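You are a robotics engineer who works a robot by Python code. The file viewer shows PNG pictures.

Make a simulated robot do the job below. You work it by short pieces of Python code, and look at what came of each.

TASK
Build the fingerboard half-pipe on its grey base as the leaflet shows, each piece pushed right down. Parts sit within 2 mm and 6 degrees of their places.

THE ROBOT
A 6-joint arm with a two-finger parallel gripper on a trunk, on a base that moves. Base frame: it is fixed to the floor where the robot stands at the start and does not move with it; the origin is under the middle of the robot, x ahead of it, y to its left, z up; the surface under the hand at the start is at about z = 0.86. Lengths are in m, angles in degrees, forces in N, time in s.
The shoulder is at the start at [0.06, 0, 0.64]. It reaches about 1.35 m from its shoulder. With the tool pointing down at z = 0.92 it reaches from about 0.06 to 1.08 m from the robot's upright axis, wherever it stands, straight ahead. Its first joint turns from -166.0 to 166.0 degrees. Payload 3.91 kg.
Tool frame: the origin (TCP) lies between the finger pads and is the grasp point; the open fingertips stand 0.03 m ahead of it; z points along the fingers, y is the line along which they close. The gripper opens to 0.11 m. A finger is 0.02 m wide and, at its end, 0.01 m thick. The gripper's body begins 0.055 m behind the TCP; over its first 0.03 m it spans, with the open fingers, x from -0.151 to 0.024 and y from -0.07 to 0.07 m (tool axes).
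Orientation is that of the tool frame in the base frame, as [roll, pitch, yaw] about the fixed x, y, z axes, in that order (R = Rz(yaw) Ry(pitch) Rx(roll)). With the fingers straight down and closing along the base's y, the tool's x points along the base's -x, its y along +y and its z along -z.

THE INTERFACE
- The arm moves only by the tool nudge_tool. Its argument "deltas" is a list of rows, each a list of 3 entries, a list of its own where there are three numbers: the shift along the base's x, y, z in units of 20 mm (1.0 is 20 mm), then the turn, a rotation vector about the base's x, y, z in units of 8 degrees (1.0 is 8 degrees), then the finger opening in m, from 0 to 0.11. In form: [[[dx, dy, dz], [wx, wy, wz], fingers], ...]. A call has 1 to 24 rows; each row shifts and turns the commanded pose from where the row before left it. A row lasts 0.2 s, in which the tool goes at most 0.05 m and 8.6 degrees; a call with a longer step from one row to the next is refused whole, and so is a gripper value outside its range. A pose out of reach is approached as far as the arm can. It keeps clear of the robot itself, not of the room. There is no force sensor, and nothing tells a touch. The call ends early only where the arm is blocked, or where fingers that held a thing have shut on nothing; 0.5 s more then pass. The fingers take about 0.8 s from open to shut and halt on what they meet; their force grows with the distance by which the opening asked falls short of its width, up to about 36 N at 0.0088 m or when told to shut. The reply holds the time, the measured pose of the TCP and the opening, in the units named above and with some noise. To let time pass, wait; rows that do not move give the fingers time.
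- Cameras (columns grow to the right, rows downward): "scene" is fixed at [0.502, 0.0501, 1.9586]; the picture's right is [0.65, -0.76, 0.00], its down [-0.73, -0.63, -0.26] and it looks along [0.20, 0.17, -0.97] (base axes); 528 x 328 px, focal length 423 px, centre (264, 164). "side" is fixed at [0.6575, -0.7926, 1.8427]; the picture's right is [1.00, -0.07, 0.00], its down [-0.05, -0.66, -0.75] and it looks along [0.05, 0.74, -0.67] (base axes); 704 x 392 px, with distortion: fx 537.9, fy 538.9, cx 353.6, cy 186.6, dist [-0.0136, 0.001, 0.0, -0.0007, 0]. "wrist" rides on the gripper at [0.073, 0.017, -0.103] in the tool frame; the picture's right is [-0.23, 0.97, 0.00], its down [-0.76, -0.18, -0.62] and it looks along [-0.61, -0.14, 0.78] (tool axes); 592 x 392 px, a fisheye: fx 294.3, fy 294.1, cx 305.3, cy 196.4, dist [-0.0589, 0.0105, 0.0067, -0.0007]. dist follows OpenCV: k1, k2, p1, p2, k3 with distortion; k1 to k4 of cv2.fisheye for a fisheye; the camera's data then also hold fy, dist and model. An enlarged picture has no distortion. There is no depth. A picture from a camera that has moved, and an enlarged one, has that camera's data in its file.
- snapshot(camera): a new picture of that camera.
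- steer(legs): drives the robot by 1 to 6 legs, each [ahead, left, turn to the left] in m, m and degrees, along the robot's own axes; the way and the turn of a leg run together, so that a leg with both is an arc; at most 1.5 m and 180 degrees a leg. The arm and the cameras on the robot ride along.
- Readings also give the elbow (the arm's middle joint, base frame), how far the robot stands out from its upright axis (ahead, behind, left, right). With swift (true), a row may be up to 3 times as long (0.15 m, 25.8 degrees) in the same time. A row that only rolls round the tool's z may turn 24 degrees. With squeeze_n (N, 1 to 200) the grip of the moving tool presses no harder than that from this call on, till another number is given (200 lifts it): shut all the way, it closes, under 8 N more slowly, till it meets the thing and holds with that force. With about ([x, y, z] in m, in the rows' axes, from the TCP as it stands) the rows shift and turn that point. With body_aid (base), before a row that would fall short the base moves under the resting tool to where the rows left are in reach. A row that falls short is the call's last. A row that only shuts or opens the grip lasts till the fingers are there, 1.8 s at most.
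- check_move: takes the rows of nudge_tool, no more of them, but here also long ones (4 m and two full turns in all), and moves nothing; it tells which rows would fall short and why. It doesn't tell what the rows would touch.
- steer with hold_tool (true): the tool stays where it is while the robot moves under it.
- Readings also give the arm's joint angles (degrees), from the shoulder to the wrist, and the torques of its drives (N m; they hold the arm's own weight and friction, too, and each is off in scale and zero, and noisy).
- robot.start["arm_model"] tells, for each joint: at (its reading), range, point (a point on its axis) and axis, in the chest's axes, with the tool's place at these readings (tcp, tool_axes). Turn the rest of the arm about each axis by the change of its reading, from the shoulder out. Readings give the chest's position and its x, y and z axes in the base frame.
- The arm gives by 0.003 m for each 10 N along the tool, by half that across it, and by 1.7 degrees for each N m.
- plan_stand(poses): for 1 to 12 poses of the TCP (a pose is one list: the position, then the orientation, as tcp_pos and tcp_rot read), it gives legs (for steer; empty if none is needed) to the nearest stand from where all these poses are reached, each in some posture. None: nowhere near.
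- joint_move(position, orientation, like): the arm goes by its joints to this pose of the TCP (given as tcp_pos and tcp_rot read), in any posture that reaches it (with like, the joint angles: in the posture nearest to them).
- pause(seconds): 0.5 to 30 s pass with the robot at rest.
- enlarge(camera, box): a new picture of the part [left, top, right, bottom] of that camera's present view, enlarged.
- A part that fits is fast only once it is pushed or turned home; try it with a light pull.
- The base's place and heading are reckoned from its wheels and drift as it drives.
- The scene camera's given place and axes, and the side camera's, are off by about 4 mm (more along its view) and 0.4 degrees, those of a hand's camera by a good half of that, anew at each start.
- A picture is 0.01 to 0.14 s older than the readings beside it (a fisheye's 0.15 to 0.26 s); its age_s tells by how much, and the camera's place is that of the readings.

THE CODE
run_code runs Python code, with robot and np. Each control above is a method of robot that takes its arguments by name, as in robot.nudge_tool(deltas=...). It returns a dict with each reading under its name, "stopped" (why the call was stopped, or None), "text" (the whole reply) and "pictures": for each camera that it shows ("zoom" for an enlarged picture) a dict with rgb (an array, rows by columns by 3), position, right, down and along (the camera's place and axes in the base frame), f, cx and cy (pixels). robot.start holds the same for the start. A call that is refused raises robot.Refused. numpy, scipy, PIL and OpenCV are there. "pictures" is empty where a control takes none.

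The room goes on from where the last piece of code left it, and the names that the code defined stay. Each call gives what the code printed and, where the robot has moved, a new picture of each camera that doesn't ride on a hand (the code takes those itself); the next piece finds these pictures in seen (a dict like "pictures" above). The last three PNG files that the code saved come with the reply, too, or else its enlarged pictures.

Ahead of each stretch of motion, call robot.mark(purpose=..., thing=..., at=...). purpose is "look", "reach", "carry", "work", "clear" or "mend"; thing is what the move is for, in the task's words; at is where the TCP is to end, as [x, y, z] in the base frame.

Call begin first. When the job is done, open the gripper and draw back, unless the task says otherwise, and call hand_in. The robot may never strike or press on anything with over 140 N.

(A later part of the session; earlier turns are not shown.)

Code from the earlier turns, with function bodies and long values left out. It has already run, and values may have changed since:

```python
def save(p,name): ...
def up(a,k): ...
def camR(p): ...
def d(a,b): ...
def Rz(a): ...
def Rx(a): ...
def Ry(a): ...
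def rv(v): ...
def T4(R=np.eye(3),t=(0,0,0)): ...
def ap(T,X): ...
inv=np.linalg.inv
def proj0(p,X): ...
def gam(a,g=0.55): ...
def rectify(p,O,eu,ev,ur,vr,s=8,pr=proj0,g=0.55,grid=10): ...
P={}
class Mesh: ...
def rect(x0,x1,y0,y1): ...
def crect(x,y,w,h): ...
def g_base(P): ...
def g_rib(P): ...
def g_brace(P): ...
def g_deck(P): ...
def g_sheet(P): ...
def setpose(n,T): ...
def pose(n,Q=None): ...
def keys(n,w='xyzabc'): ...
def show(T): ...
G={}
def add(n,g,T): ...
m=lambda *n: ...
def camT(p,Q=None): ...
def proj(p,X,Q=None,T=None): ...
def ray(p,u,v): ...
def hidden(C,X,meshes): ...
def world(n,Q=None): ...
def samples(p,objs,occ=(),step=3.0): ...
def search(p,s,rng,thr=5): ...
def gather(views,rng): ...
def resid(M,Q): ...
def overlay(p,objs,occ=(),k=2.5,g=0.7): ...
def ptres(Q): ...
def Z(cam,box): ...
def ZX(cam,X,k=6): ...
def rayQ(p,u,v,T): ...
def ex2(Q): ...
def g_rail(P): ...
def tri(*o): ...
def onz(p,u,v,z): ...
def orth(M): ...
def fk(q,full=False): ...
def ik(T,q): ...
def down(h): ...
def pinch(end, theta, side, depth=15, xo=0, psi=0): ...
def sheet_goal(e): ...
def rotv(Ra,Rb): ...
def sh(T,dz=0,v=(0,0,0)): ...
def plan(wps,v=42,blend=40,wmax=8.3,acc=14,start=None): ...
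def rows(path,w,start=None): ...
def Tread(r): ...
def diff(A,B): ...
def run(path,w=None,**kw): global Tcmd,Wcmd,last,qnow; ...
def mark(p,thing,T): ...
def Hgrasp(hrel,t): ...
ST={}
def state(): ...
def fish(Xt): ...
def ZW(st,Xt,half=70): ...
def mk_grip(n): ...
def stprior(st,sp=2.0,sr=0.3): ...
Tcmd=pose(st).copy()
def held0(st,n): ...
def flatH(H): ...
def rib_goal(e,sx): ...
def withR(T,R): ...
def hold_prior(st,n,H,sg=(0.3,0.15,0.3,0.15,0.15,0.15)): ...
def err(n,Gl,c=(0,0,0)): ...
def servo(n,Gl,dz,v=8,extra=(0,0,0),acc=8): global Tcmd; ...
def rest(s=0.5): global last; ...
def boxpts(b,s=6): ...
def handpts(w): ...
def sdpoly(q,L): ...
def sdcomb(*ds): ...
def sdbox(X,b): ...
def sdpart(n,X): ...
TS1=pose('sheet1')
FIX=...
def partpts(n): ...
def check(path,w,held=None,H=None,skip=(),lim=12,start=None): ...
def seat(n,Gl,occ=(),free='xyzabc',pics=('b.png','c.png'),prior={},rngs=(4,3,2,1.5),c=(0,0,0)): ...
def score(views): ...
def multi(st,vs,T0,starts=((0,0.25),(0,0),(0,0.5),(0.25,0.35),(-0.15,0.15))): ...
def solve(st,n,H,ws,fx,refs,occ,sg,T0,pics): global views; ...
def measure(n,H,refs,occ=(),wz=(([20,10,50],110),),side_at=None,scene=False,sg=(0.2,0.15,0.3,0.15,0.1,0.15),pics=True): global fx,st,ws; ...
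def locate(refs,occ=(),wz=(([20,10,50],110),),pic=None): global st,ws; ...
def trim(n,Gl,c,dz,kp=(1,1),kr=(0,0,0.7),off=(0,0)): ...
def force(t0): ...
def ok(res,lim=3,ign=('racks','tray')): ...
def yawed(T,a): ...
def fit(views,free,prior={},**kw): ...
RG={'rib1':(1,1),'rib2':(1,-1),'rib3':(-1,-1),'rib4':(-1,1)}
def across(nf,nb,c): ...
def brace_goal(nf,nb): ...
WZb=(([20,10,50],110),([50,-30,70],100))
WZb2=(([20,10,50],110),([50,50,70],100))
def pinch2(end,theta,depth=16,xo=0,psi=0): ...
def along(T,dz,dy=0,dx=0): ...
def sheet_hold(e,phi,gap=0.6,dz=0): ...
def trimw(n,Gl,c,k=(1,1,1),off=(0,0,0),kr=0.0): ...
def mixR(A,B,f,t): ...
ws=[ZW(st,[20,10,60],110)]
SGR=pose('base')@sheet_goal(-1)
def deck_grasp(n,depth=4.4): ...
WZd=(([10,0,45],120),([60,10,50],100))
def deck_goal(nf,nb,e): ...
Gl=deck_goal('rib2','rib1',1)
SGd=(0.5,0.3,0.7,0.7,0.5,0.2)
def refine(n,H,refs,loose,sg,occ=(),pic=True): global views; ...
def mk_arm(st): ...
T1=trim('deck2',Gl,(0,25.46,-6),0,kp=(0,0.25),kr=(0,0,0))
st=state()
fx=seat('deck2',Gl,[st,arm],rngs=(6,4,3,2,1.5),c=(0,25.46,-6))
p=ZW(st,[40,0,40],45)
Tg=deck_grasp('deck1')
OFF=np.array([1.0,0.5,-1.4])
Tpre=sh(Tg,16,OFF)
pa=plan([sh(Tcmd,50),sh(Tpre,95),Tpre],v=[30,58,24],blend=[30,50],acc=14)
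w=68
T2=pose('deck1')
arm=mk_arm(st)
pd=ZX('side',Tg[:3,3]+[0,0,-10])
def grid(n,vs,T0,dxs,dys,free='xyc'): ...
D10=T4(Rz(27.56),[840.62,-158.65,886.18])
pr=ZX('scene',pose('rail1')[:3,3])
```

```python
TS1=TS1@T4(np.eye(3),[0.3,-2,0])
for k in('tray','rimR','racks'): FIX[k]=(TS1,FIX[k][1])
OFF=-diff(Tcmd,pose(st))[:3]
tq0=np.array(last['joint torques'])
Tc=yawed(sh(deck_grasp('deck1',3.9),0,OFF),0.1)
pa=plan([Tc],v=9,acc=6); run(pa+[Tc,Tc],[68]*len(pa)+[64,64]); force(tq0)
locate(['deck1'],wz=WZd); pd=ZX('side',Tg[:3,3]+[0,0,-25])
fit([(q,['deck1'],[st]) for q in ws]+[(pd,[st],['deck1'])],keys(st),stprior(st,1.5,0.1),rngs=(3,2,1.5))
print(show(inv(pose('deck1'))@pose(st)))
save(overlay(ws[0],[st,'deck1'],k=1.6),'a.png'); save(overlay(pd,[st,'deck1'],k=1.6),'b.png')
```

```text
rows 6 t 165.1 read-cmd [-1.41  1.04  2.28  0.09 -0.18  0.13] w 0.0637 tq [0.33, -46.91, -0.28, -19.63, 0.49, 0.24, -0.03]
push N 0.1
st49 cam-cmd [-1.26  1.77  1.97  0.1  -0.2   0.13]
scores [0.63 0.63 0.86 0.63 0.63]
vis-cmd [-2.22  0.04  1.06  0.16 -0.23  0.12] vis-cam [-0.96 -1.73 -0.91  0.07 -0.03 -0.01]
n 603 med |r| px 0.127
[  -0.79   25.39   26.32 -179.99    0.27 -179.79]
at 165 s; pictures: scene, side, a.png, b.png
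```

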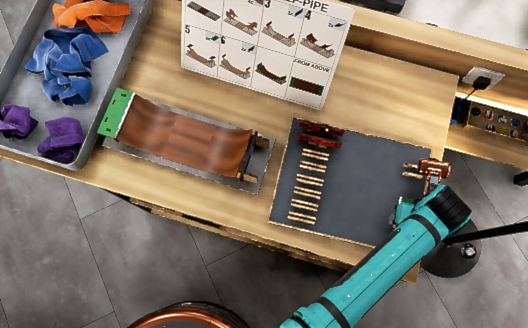

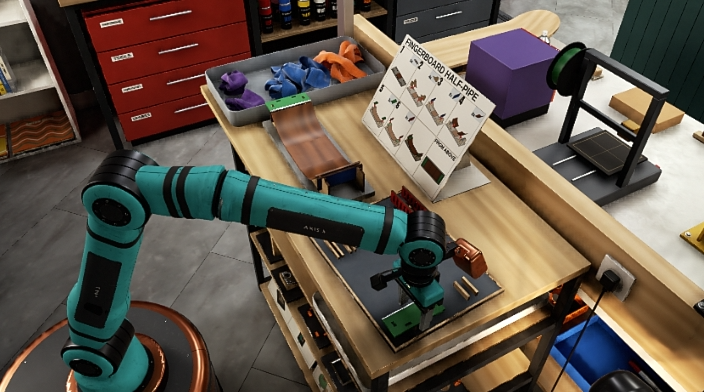

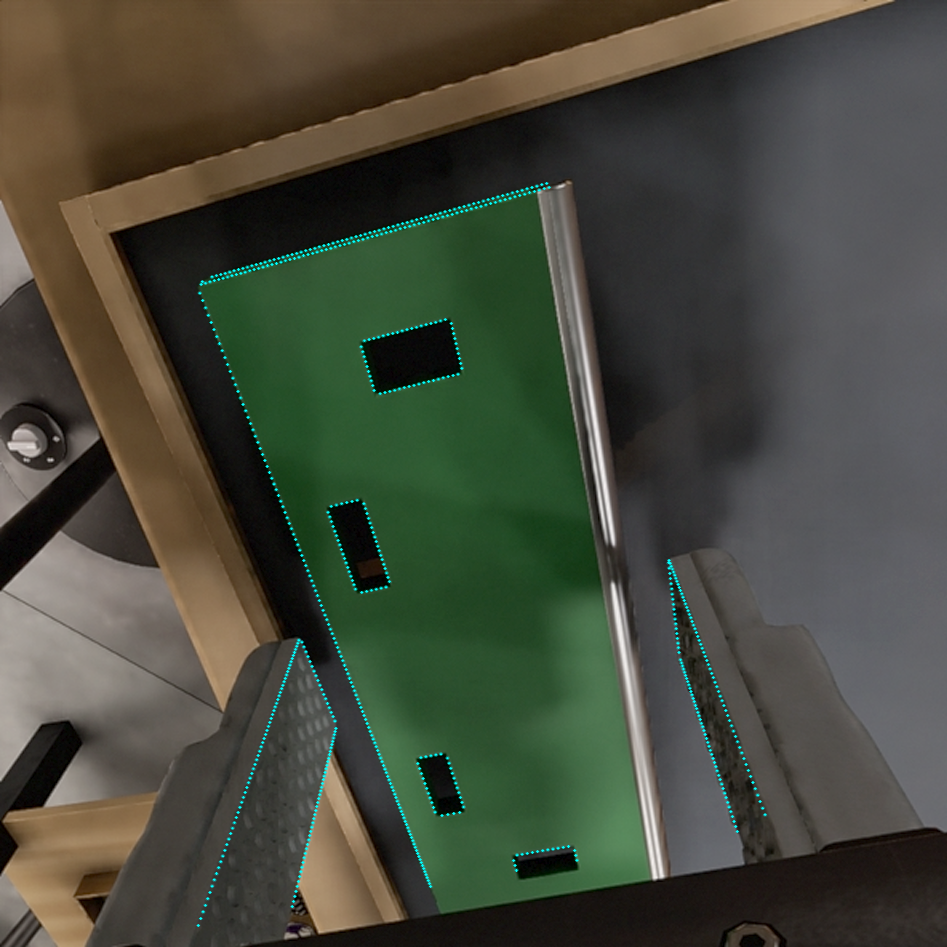

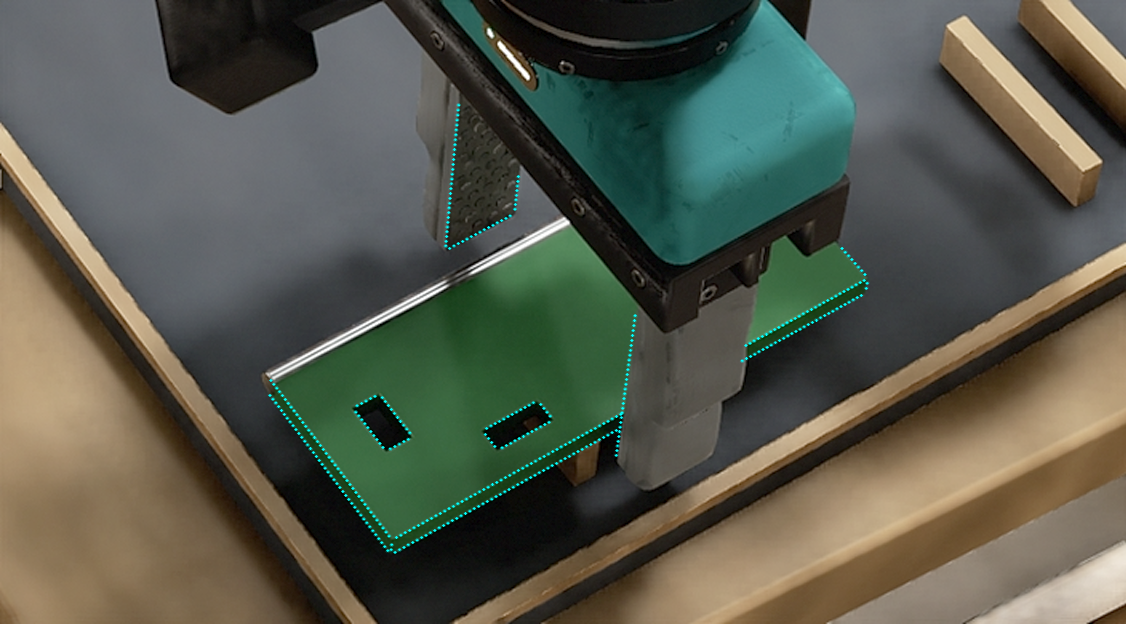

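```python
Tc=sh(Tc,-0.4); T2=pose('deck1'); Tv=sh(pose(st),-0.4)
run([Tc,Tc],[64,0]); force(tq0)
st=state(); P[st+'.w']+=1; setpose(st,Tv); arm=mk_arm(st); ws=[ZW(st,*a) for a in WZd]; pd=ZX('side',Tg[:3,3]+[0,0,-25])
fit([(pd,['deck1'],[st])],keys('deck1','xyc'),rngs=(4,3,2,1.5))
multi(st,[(q,['deck1'],[st]) for q in ws],Tv)
fit([(q,['deck1'],[st]) for q in ws]+[(pd,['deck1',st],[])],keys(st)+keys('deck1'),{**stprior(st,1.5,0.1),'deck1.z':(P['deck1.z'],0.3)},rngs=(3,2,1.5))
err('deck1',T2); print(show(inv(pose('deck1'))@pose(st)),score([(pd,['deck1',st],[])]))
H=inv(pose(st))@pose('deck1')
save(overlay(ws[0],[st,'deck1'],k=1.6),'a.png'); save(overlay(pd,[st,'deck1'],k=1.6),'b.png')
```

```text
rows 2 t 166.3 read-cmd [-0.91  1.84  3.28  0.13 -0.04  0.13] w 0.0498 tq [0.61, -48.17, -0.76, -20.12, 0.49, 0.25, -0.05]
push N -1.2
st50 cam-cmd [-1.27  1.75  2.81  0.12 -0.15  0.16]
n 325 med |r| px 0.076
scores [0.84 0.84 0.84 0.84 0.84]
n 919 med |r| px 0.104
deck1 vs goal at (0, 0, 0) [ 0.81  0.16  0.09 -0.02  0.06  0.1 ]
[  -0.79   25.34   26.1   179.79    0.2  -179.85] 0.8252958537996908
at 166 s; pictures: scene, side, a.png, b.png
```

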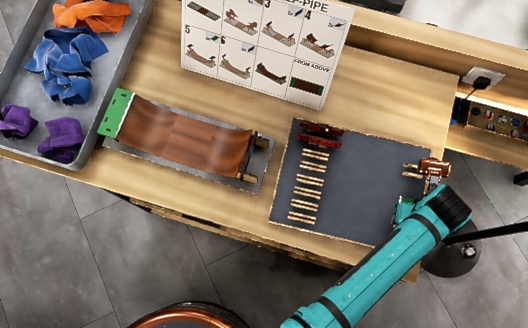

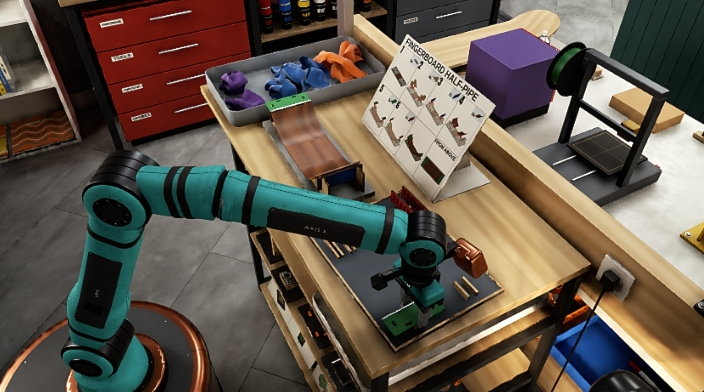

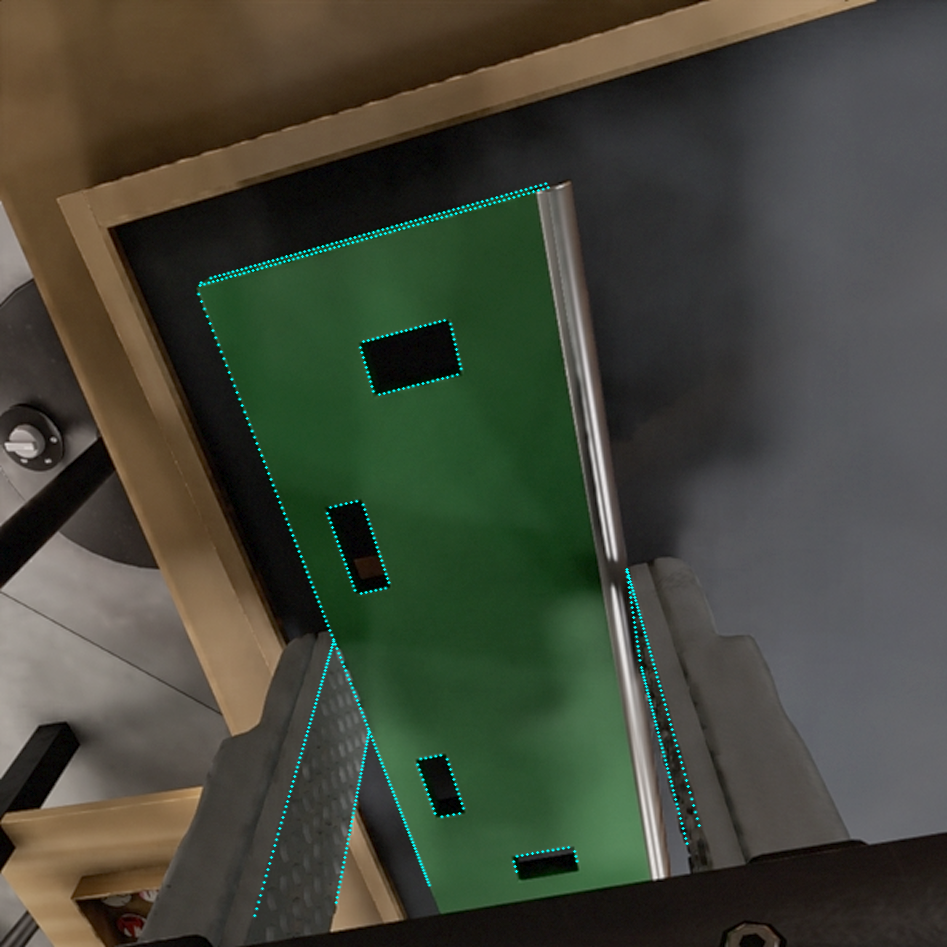

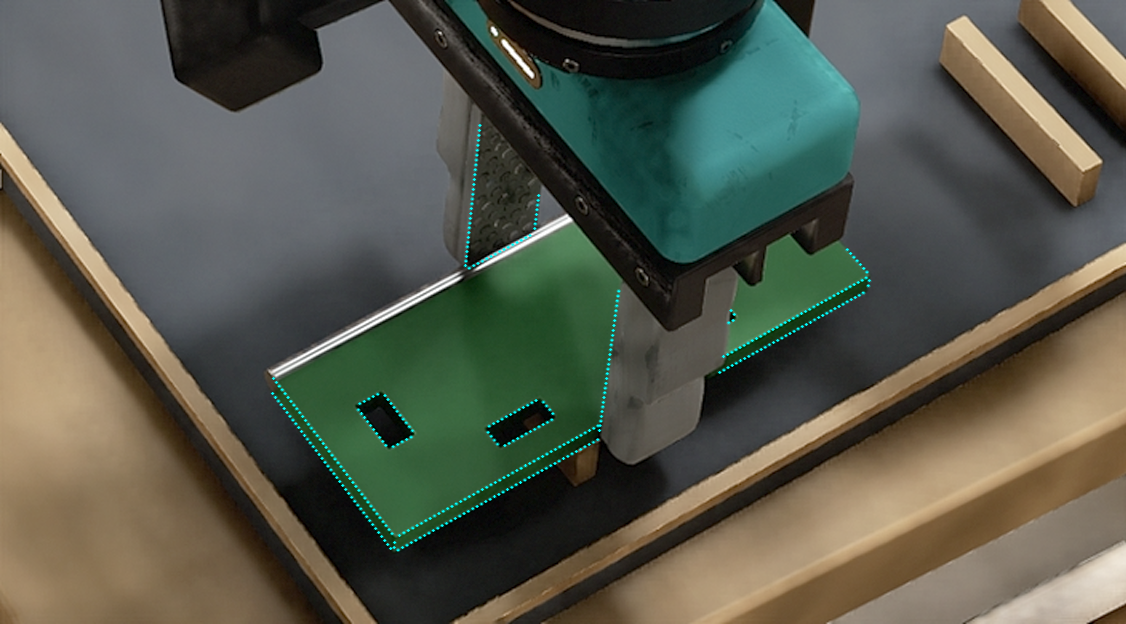

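```python
Gl=deck_goal('rib3','rib4',-1); Tp=Gl@inv(H); check([Tp],50.2,'deck1',H,start=Tp,lim=5)
Th=sh(Tp,9,(1.4,0.4,-1.2))
pa=plan([sh(Tcmd,20),sh(Tcmd,95),sh(Th,48),Th],v=[13,32,44,14],blend=[5,45,32],acc=12)
ok(check(pa,50.2,'deck1',H,lim=20),1.5)
mark('carry','second green deck',Tp)
run(pa,0); rest()
refsR=['base','rib3','rib4','brace2','sheet2']
measure('deck1',H,refsR,wz=WZd,scene=True,sg=SGd); e=err('deck1',Gl,(0,25.46,-6))
Hn=refine('deck1',H,refsR,['brace2','sheet2'],SGd); e=err('deck1',Gl,(0,25.46,-6))
```

```text
rib gap 99.89 angle -0.01
1 rows; joints [-22.   9.   0.  90.   0.  81.  -1.] [-22.   9.   0.  90.   0.  81.  -1.]
   ('fingers', 'sheet2') {0: 0.6}
   ('held', 'rib3') {0: 0.3}
   ('held', 'rib4') {0: 0.2}
   ('held', 'brace2') {0: 0.7}
   ('held', 'sheet2') {0: 2.1}
20 rows; joints [-22.   9.   0.  75.   0.  79. -38.] [10. 19.  0. 89.  0. 87. -1.]
   ('fingers', 'tray') {0: 17.6}
   ('fingers', 'rimR') {0: 14.1}
   ('held', 'tray') {0: 15.4}
   ('held', 'rimR') {0: 17.7}
   ('held', 'rib3') {18: 7.6, 19: 2.1}
   ('held', 'rib4') {18: 7.6, 19: 2.0}
   ('held', 'sheet2') {18: 13.3, 19: 8.5}
   ('fingers', 'brace2') {18: 17.2, 19: 12.2}
   ('fingers', 'sheet2') {18: 14.0, 19: 8.4}
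   ('held', 'brace2') {18: 14.0, 19: 8.5}
rows 20 t 171.6 read-cmd [-0.01  1.62  2.87 -0.12 -0.27  0.12] w 0.0498 tq [-0.3, -38.29, -0.38, -20.33, 0.42, 0.13, -0.02]
t 172.1 read-cmd [-0.01  1.62  2.87 -0.12 -0.27  0.12] w 0.0498 tq [0.05, -37.36, -0.73, -20.01, 0.4, 0.2, -0.07]
st51 cam-cmd [-0.46  0.8   0.88 -0.08 -0.26  0.31]
scores [0.66 0.66 0.66 0.65 0.65]
n 1547 med |r| px 0.154
vis-cmd [-1.76  0.62  1.36 -0.11 -0.29  0.31] vis-cam [-1.3  -0.18  0.48 -0.03 -0.03 -0.  ] 
in-hand change [-0.05 -0.03  0.04 -0.22  0.04  0.04] sd [0.02 0.02 0.03 0.13 0.03 0.02] score [0.72 0.71 0.94 0.57]
deck1 vs goal at (0, 25.46, -6) [ 0.24  0.98  9.13  0.01 -0.18  0.27]
n 1777 med |r| px 0.122
vis-cmd [-1.68  0.64  1.37 -0.12 -0.26  0.26] vis-cam [-1.22 -0.16  0.48 -0.04  0.   -0.05] 
in-hand change [-0.04 -0.01  0.08 -0.11 -0.01  0.02] sd [0.03 0.04 0.04 0.13 0.03 0.02] score [0.74 0.74 0.87 0.56]
deck1 vs goal at (0, 25.46, -6) [ 0.31  0.96  9.09 -0.1  -0.2   0.24]
at 172 s; pictures: scene, side, b.png, c.png, a.png
```

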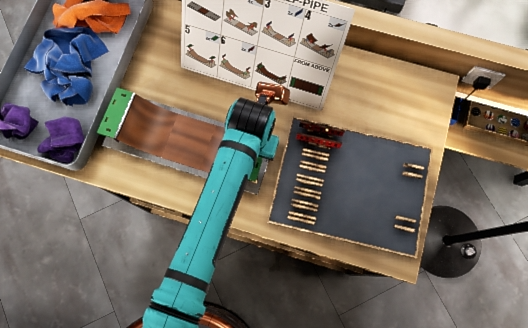

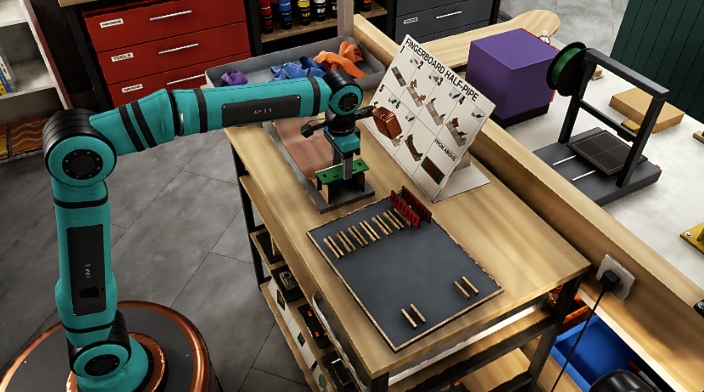

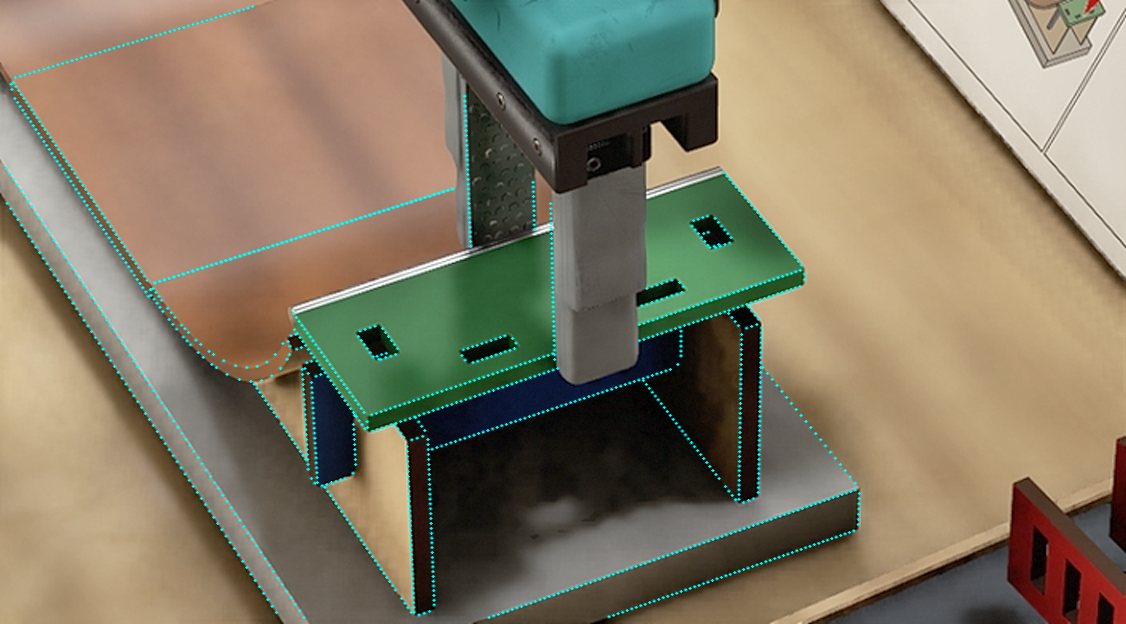

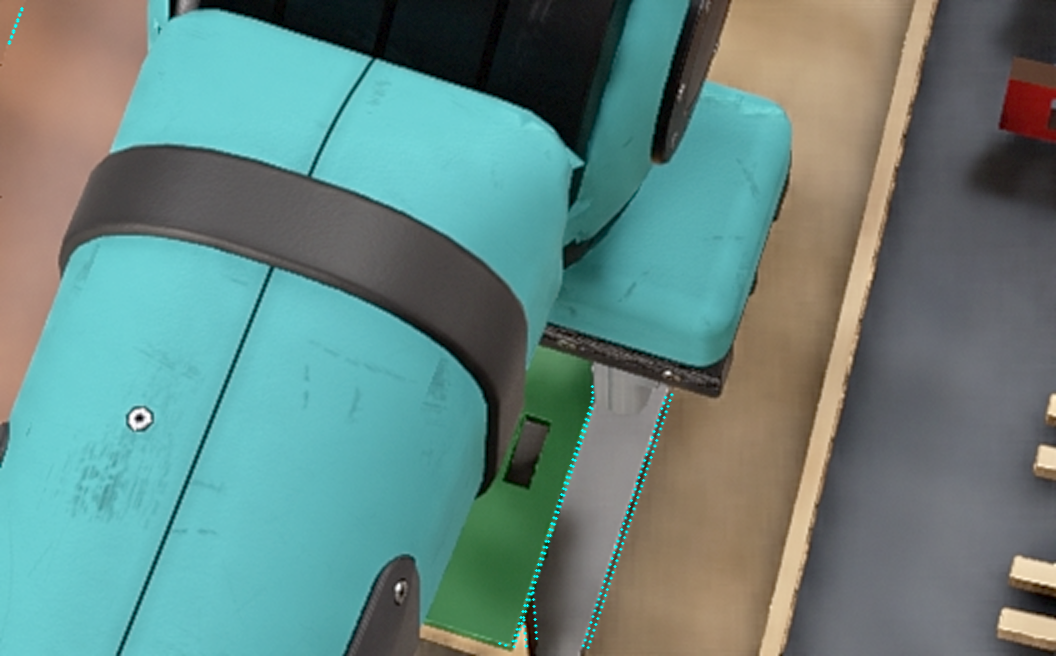

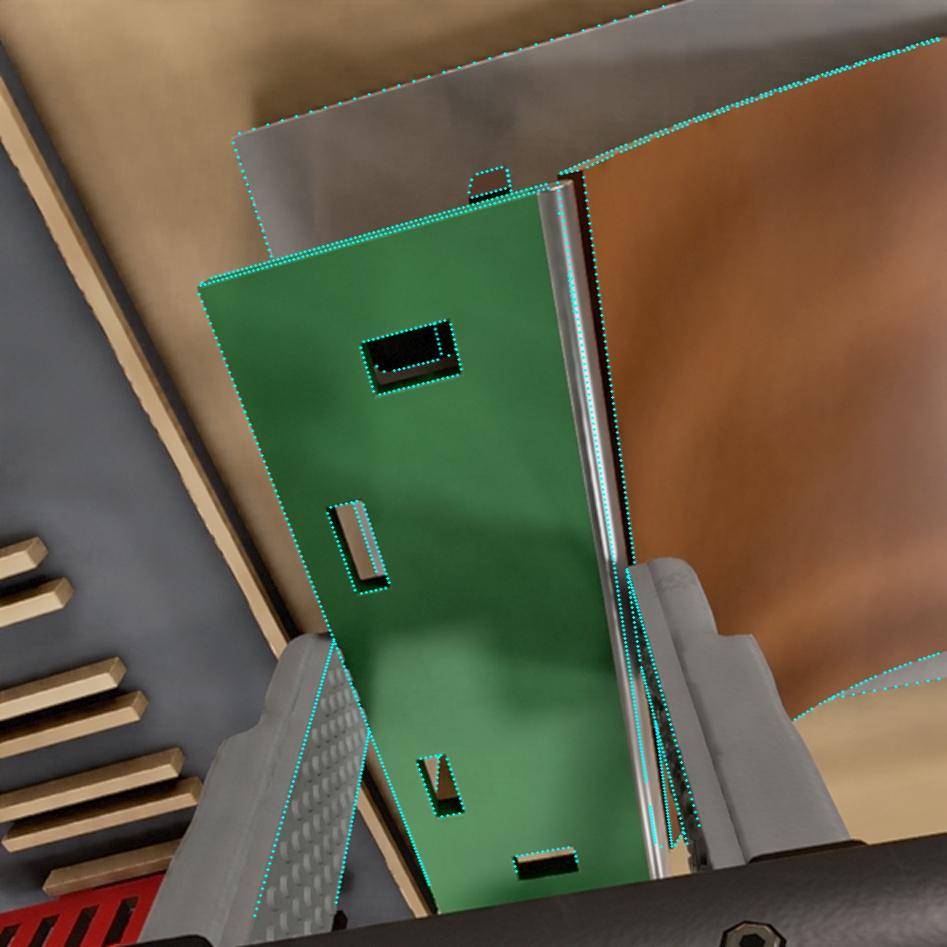

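```python
H=Hn
tq0=np.array(last['joint torques'])
T1=trim('deck1',Gl,(0,25.46,-6),0,kp=(0.7,0.55),kr=(0,0,0.3))
run([sh(T1,z) for z in(8.1,7,5.8,4.2,2.5)])
if force(tq0)<3:
    mark('work','second green deck',Tp)
    run([sh(T1,z) for z in(0.8,-1,-2.5,-2.5)]); force(tq0)
else: rest()
st=state(); P[st+'.w']+=1; arm=mk_arm(st); setpose('deck1',Gl)
fx=seat('deck1',Gl,[st,arm],free='xzc',rngs=(5,3,2,1.5),c=(0,25.46,-6),pics=('b.png',))
p=ZW(st,[40,0,30],45); save(gam(up(p['rgb'],1.3),0.7),'a.png')
```

```text
rows 5 t 173.5 read-cmd [-0.62  1.39  3.07 -0.16 -0.17 -0.21] w 0.0498 tq [-0.16, -38.59, -0.71, -19.91, 0.37, 0.19, -0.02]
push N -1.0
rows 4 t 174.3 read-cmd [-0.82  0.79  4.67 -0.01 -0.   -0.3 ] w 0.0498 tq [-0.74, -33.86, -0.57, -17.5, 0.35, 0.11, -0.02]
push N 4.9
st52 cam-cmd [-1.21  0.78  3.12  0.01 -0.04 -0.19]
n 399 med |r| px 0.143
deck1 vs goal at (0, 25.46, -6) [-0.39  0.18 -0.09  0.    0.   -0.11]
at 174 s; pictures: scene, side, b.png, a.png
```

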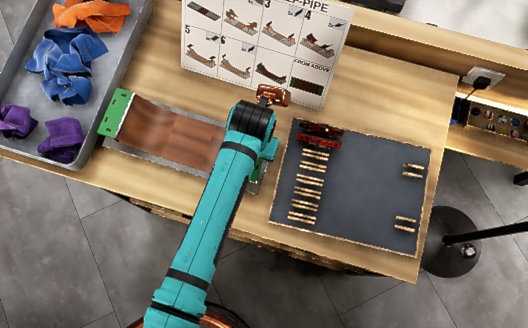

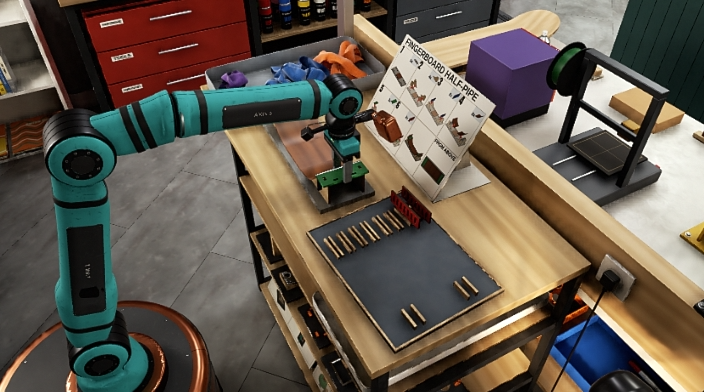

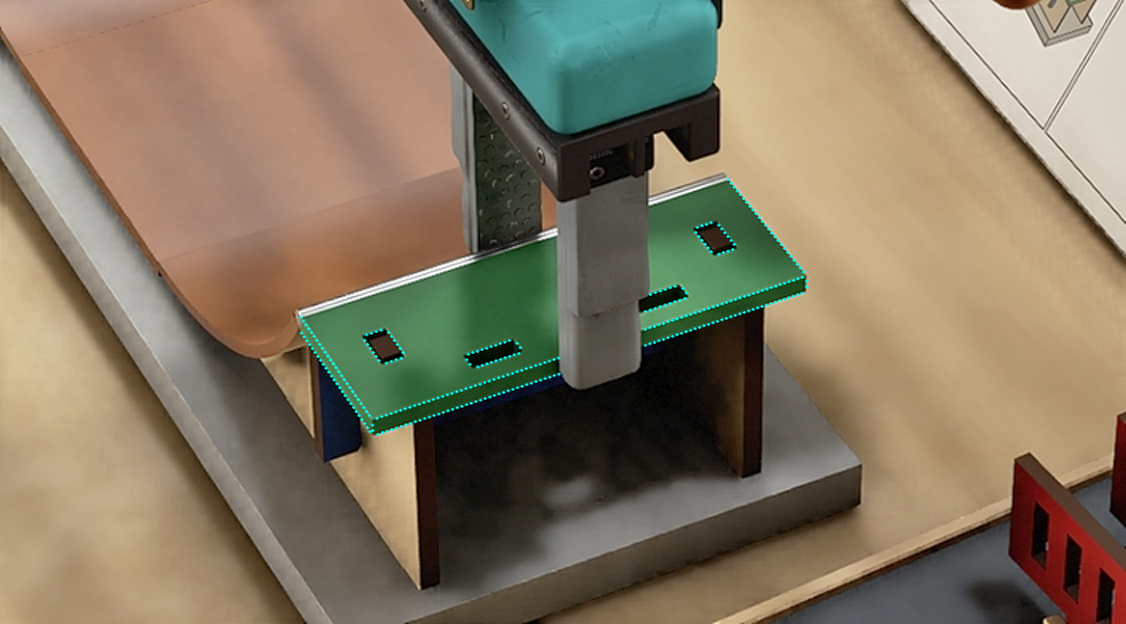

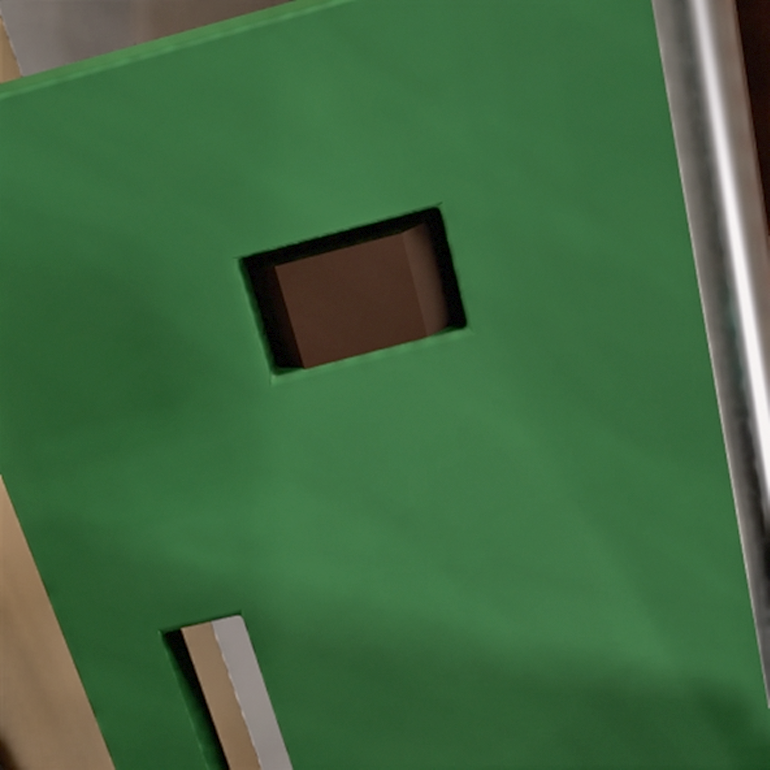

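```python
import inspect
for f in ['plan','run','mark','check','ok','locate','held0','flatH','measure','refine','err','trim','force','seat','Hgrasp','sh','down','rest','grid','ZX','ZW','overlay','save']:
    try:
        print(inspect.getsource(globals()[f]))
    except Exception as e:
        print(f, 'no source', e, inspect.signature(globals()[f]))
print(np.round(Tcmd,2)); print(np.round(T1,2))
for n in ['deck1','deck2','rail1','rail2']: show(n) if 'show' in globals() else None
```

```text
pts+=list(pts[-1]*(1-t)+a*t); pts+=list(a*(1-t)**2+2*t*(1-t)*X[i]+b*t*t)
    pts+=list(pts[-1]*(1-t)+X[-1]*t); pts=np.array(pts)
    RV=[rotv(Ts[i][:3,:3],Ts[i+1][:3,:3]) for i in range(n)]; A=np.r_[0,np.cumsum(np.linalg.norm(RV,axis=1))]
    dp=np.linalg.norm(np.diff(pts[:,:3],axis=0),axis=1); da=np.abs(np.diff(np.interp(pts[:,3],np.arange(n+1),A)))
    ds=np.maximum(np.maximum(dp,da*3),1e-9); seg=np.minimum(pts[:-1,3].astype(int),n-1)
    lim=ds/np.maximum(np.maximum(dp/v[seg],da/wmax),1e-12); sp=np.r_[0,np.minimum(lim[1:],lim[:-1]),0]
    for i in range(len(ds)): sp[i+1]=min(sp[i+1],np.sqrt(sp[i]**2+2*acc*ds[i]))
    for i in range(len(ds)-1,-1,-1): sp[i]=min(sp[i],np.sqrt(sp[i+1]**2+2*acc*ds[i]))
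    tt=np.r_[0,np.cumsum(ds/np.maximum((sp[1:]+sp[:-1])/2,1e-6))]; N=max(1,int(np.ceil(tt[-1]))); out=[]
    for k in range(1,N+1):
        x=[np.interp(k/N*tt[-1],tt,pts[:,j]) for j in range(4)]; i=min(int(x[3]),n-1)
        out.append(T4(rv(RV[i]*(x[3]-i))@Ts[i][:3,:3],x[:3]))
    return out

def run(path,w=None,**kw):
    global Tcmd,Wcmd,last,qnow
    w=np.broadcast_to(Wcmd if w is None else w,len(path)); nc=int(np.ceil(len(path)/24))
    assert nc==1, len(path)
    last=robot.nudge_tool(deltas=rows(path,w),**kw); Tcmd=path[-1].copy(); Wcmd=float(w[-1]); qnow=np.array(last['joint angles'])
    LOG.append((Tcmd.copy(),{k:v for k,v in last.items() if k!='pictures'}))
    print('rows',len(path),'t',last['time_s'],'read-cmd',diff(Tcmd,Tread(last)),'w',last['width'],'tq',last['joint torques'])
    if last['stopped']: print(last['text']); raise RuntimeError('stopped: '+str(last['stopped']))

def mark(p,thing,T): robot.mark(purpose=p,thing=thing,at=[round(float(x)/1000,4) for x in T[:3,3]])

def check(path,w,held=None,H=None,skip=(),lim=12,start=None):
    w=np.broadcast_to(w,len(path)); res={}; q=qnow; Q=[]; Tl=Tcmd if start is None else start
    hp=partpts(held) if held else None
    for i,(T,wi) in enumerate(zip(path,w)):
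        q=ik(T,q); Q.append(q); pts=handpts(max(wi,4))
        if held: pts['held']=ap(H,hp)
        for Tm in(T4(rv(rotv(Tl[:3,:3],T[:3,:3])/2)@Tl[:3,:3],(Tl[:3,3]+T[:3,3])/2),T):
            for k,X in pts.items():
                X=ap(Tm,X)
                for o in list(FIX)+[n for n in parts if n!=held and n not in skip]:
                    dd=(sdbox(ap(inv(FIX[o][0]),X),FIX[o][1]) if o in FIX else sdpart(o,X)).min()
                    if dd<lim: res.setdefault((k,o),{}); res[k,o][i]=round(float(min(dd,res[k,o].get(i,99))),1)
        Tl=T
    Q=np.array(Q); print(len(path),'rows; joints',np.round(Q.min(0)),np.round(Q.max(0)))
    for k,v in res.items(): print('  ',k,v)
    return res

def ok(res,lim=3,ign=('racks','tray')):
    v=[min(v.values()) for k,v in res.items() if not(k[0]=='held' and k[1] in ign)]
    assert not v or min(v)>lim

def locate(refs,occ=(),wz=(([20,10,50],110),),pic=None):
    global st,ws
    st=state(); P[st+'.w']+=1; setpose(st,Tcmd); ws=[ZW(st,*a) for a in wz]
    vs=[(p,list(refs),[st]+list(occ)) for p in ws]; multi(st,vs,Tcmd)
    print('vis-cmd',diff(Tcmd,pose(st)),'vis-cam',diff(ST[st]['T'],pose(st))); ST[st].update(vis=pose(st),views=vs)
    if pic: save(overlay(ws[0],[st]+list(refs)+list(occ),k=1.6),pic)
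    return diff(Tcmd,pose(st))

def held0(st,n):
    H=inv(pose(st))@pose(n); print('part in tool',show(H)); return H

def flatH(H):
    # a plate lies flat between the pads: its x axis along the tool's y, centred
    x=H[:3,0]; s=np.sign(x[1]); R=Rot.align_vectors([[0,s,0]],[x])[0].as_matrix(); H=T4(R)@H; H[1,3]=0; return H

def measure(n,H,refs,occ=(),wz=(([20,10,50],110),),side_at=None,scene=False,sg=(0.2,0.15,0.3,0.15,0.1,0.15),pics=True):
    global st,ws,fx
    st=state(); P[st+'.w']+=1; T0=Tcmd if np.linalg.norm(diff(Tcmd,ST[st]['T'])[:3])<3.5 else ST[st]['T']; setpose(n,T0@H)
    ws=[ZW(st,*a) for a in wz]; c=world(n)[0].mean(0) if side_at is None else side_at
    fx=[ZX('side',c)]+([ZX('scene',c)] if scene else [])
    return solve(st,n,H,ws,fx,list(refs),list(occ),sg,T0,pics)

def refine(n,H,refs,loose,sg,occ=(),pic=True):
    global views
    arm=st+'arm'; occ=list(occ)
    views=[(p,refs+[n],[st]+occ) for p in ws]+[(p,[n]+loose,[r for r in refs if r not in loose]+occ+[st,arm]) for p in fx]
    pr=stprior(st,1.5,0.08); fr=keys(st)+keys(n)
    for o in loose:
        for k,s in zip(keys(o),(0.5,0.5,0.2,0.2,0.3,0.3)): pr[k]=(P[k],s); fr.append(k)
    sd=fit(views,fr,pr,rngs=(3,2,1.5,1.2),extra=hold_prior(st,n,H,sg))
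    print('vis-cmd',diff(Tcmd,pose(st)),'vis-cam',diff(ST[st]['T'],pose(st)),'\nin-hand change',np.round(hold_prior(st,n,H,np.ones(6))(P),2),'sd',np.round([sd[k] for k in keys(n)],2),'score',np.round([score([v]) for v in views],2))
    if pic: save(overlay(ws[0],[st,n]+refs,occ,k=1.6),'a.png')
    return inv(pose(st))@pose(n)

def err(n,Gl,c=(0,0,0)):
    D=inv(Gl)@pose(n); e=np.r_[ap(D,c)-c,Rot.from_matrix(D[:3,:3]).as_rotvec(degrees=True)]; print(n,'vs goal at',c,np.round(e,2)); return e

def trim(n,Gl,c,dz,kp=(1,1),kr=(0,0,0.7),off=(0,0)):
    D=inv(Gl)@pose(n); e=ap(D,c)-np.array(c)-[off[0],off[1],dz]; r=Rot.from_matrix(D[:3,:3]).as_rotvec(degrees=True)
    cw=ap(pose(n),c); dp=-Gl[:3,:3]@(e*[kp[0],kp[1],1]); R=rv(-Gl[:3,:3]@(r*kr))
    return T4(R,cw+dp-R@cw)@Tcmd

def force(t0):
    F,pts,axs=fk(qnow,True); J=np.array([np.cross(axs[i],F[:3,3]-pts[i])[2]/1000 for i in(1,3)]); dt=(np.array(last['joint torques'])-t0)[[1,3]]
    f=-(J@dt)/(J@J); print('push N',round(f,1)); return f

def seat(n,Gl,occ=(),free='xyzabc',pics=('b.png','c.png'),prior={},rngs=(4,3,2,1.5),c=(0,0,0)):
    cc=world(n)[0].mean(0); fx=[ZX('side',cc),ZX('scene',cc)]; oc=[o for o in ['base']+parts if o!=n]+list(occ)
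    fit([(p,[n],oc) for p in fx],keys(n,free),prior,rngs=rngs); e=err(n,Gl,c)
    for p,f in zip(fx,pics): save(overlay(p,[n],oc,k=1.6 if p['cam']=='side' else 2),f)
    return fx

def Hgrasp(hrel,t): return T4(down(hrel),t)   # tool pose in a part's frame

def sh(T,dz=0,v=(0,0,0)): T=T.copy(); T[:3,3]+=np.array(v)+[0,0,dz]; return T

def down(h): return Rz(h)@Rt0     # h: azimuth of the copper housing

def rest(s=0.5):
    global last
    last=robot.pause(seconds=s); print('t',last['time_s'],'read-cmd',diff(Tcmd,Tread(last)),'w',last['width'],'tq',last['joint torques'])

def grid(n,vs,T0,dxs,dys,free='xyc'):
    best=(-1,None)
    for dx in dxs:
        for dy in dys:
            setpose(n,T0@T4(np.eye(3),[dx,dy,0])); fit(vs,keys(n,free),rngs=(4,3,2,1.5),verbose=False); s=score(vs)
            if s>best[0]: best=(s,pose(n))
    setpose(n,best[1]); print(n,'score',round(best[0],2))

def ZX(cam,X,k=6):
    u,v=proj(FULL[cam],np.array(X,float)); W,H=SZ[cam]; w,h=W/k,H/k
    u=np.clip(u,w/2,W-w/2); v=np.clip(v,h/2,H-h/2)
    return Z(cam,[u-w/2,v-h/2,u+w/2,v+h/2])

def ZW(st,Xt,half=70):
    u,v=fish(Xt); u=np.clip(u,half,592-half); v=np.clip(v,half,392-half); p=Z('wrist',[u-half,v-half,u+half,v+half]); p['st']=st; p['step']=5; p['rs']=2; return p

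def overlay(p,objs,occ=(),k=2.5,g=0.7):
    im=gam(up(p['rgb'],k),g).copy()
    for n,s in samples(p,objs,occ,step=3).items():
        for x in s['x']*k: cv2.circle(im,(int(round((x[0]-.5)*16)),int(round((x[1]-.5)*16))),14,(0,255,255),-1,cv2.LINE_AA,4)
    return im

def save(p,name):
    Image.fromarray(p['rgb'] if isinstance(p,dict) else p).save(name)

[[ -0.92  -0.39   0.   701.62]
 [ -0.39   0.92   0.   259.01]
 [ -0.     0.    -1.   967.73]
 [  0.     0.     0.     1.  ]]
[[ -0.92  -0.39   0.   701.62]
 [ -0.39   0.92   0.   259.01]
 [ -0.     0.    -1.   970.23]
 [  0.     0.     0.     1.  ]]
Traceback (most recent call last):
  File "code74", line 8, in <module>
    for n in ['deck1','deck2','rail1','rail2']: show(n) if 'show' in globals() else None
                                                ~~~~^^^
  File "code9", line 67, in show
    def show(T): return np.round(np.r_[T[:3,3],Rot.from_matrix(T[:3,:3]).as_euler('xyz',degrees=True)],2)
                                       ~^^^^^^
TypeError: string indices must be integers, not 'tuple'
at 174 s; pictures: none, as the robot has not moved
```

```python
for n in ['deck1','deck2','rail1','rail2']: print(n, show(pose(n)))
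print(list(FIX.keys()))
print(WZb,WZb2,WZd)
c=(world('rail1')[0].mean(0)+world('rail2')[0].mean(0))/2
fx=[ZX('side',c),ZX('scene',c)]
save(overlay(fx[0],['rail1','rail2'],k=1.6),'a.png'); save(overlay(fx[1],['rail1','rail2'],k=2),'b.png')
save(up(robot.snapshot(camera='side')['pictures']['side']['rgb'],2),'c.png')
```

```text
deck1 [710.42 236.19 945.33   0.     0.    23.01]
deck2 [ 543.75  627.66  945.41    0.03   -0.08 -156.82]
rail1 [853.8  167.78 912.27   0.     0.    27.5 ]
rail2 [884.02 183.44 912.25   0.     0.    27.5 ]
['base', 'flat', 'table', 'bin', 'cloth', 'leaflet', 'tray', 'rimR', 'racks']
(([20, 10, 50], 110), ([50, -30, 70], 100)) (([20, 10, 50], 110), ([50, 50, 70], 100)) (([10, 0, 45], 120), ([60, 10, 50], 100))
at 174 s; pictures: a.png, b.png, c.png
```

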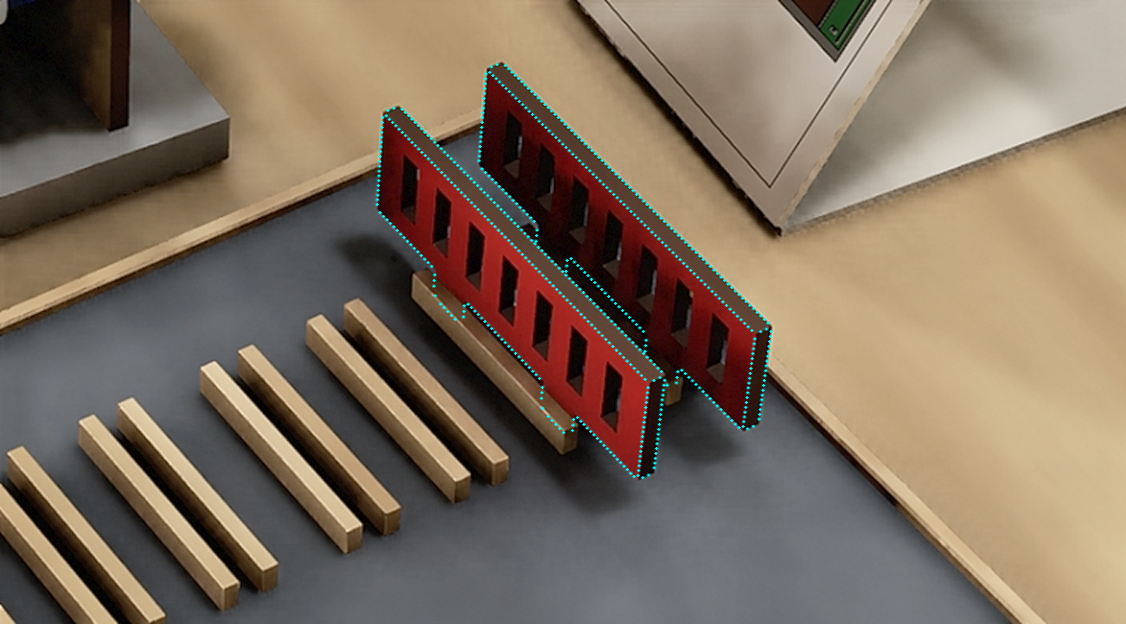

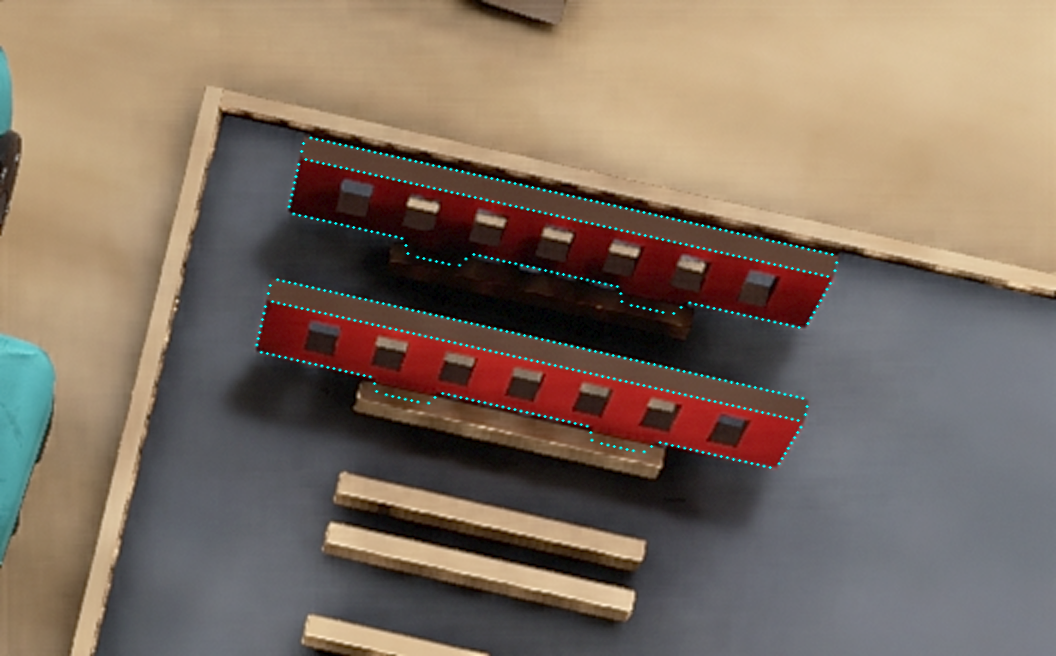

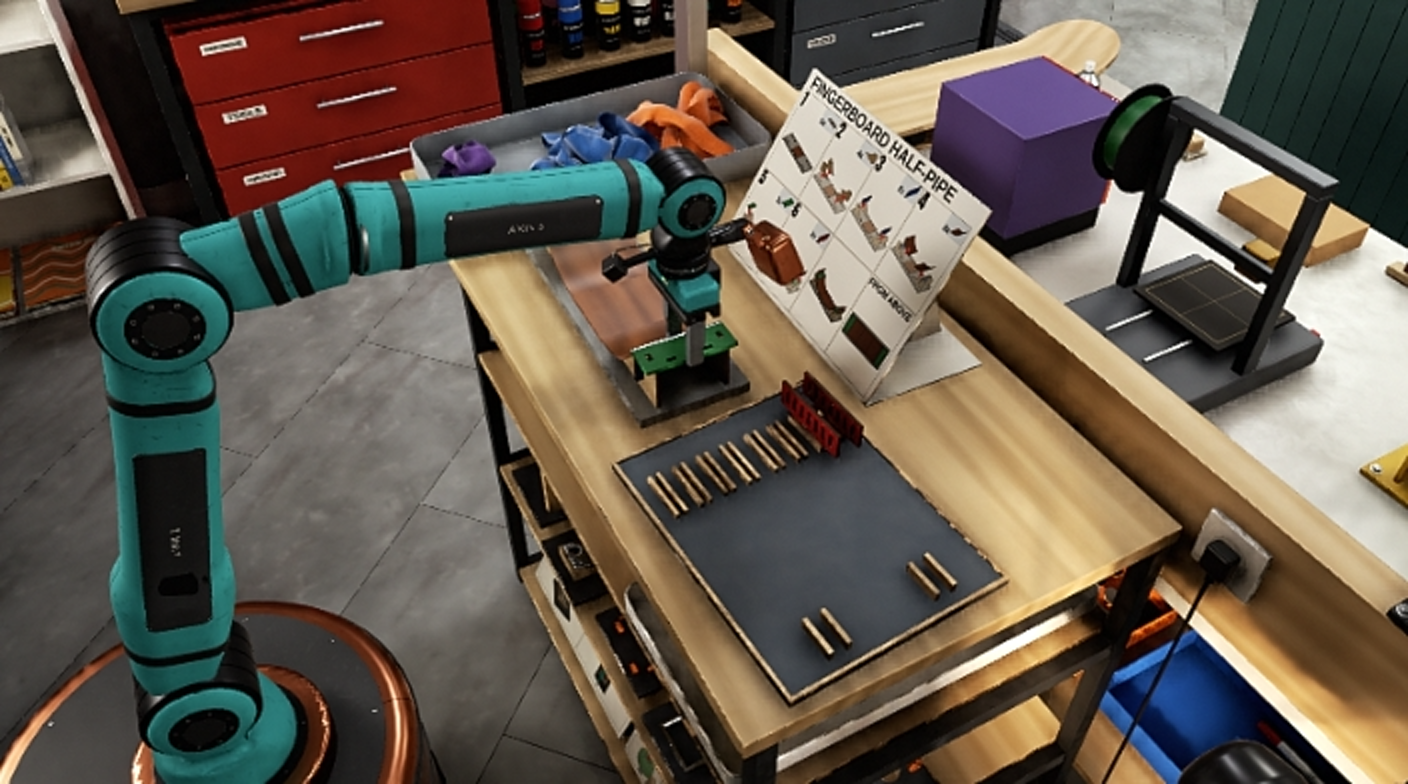

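```python
HgR=Hgrasp(-90,[0,0,6])
Tg=sh(pose('rail1')@HgR,0,(1.2,0,-1.3))
T0_=sh(T1,0.3)
pa=plan([sh(T0_,18),sh(T0_,55),sh(Tg,105),sh(Tg,40)],v=[22,35,46,25],blend=[5,25,40],acc=13)
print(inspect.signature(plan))
w=np.interp(np.arange(len(pa)),[0,3,len(pa)-4,len(pa)],[60,60,20,20])
res=check(pa,w,lim=25)
def rail_goal(dk):
    best=None
    for s in (90,-90):
        Gl=pose(dk)@T4(Rz(s),[0,9.45,35.9]); Tt=Gl@HgR
        h=np.degrees(np.arctan2(-Tt[1,0],-Tt[0,0]))
        if abs(h-23)<10: return Gl
for n,dk in (('rail1','deck2'),('rail2','deck1')):
    Gl=rail_goal(dk); print(n,show(Gl),show(Gl@HgR))
    Tq=pose(n)@HgR
    check([sh(Tq,100),sh(Tq,50),Tq],20,lim=30,start=sh(Tq,110))
p=Z('side',[375,120,470,200]); save(up(p['rgb'],2),'a.png')
print(G['rail1'](P).V[:len(G['rail1'](P).V)//2])
```

```text
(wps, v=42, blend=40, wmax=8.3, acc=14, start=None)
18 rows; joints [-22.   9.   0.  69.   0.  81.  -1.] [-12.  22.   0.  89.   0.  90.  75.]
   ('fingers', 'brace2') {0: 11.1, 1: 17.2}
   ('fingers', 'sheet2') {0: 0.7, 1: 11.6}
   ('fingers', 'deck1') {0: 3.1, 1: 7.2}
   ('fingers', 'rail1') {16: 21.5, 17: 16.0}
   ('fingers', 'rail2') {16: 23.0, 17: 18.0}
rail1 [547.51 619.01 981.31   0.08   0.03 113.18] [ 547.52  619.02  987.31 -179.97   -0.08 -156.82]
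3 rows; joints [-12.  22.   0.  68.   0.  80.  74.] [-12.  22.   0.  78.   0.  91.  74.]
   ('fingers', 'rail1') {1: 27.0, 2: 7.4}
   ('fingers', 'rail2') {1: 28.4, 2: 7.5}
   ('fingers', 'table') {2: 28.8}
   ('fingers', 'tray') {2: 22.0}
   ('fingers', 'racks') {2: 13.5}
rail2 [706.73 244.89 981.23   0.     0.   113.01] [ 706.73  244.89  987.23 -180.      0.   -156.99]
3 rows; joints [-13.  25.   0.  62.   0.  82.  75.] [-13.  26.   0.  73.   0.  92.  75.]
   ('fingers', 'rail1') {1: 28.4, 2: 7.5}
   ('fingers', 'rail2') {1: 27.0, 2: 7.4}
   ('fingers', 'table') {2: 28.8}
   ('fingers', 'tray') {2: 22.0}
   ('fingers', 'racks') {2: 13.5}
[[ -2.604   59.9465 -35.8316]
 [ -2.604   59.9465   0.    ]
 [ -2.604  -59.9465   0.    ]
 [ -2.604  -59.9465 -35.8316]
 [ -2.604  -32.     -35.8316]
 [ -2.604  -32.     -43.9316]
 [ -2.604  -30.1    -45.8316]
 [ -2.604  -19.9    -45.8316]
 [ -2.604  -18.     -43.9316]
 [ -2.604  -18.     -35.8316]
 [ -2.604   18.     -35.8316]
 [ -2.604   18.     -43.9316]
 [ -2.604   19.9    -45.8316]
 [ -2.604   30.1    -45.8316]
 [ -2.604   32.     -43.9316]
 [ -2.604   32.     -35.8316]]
at 174 s; pictures: a.png
```

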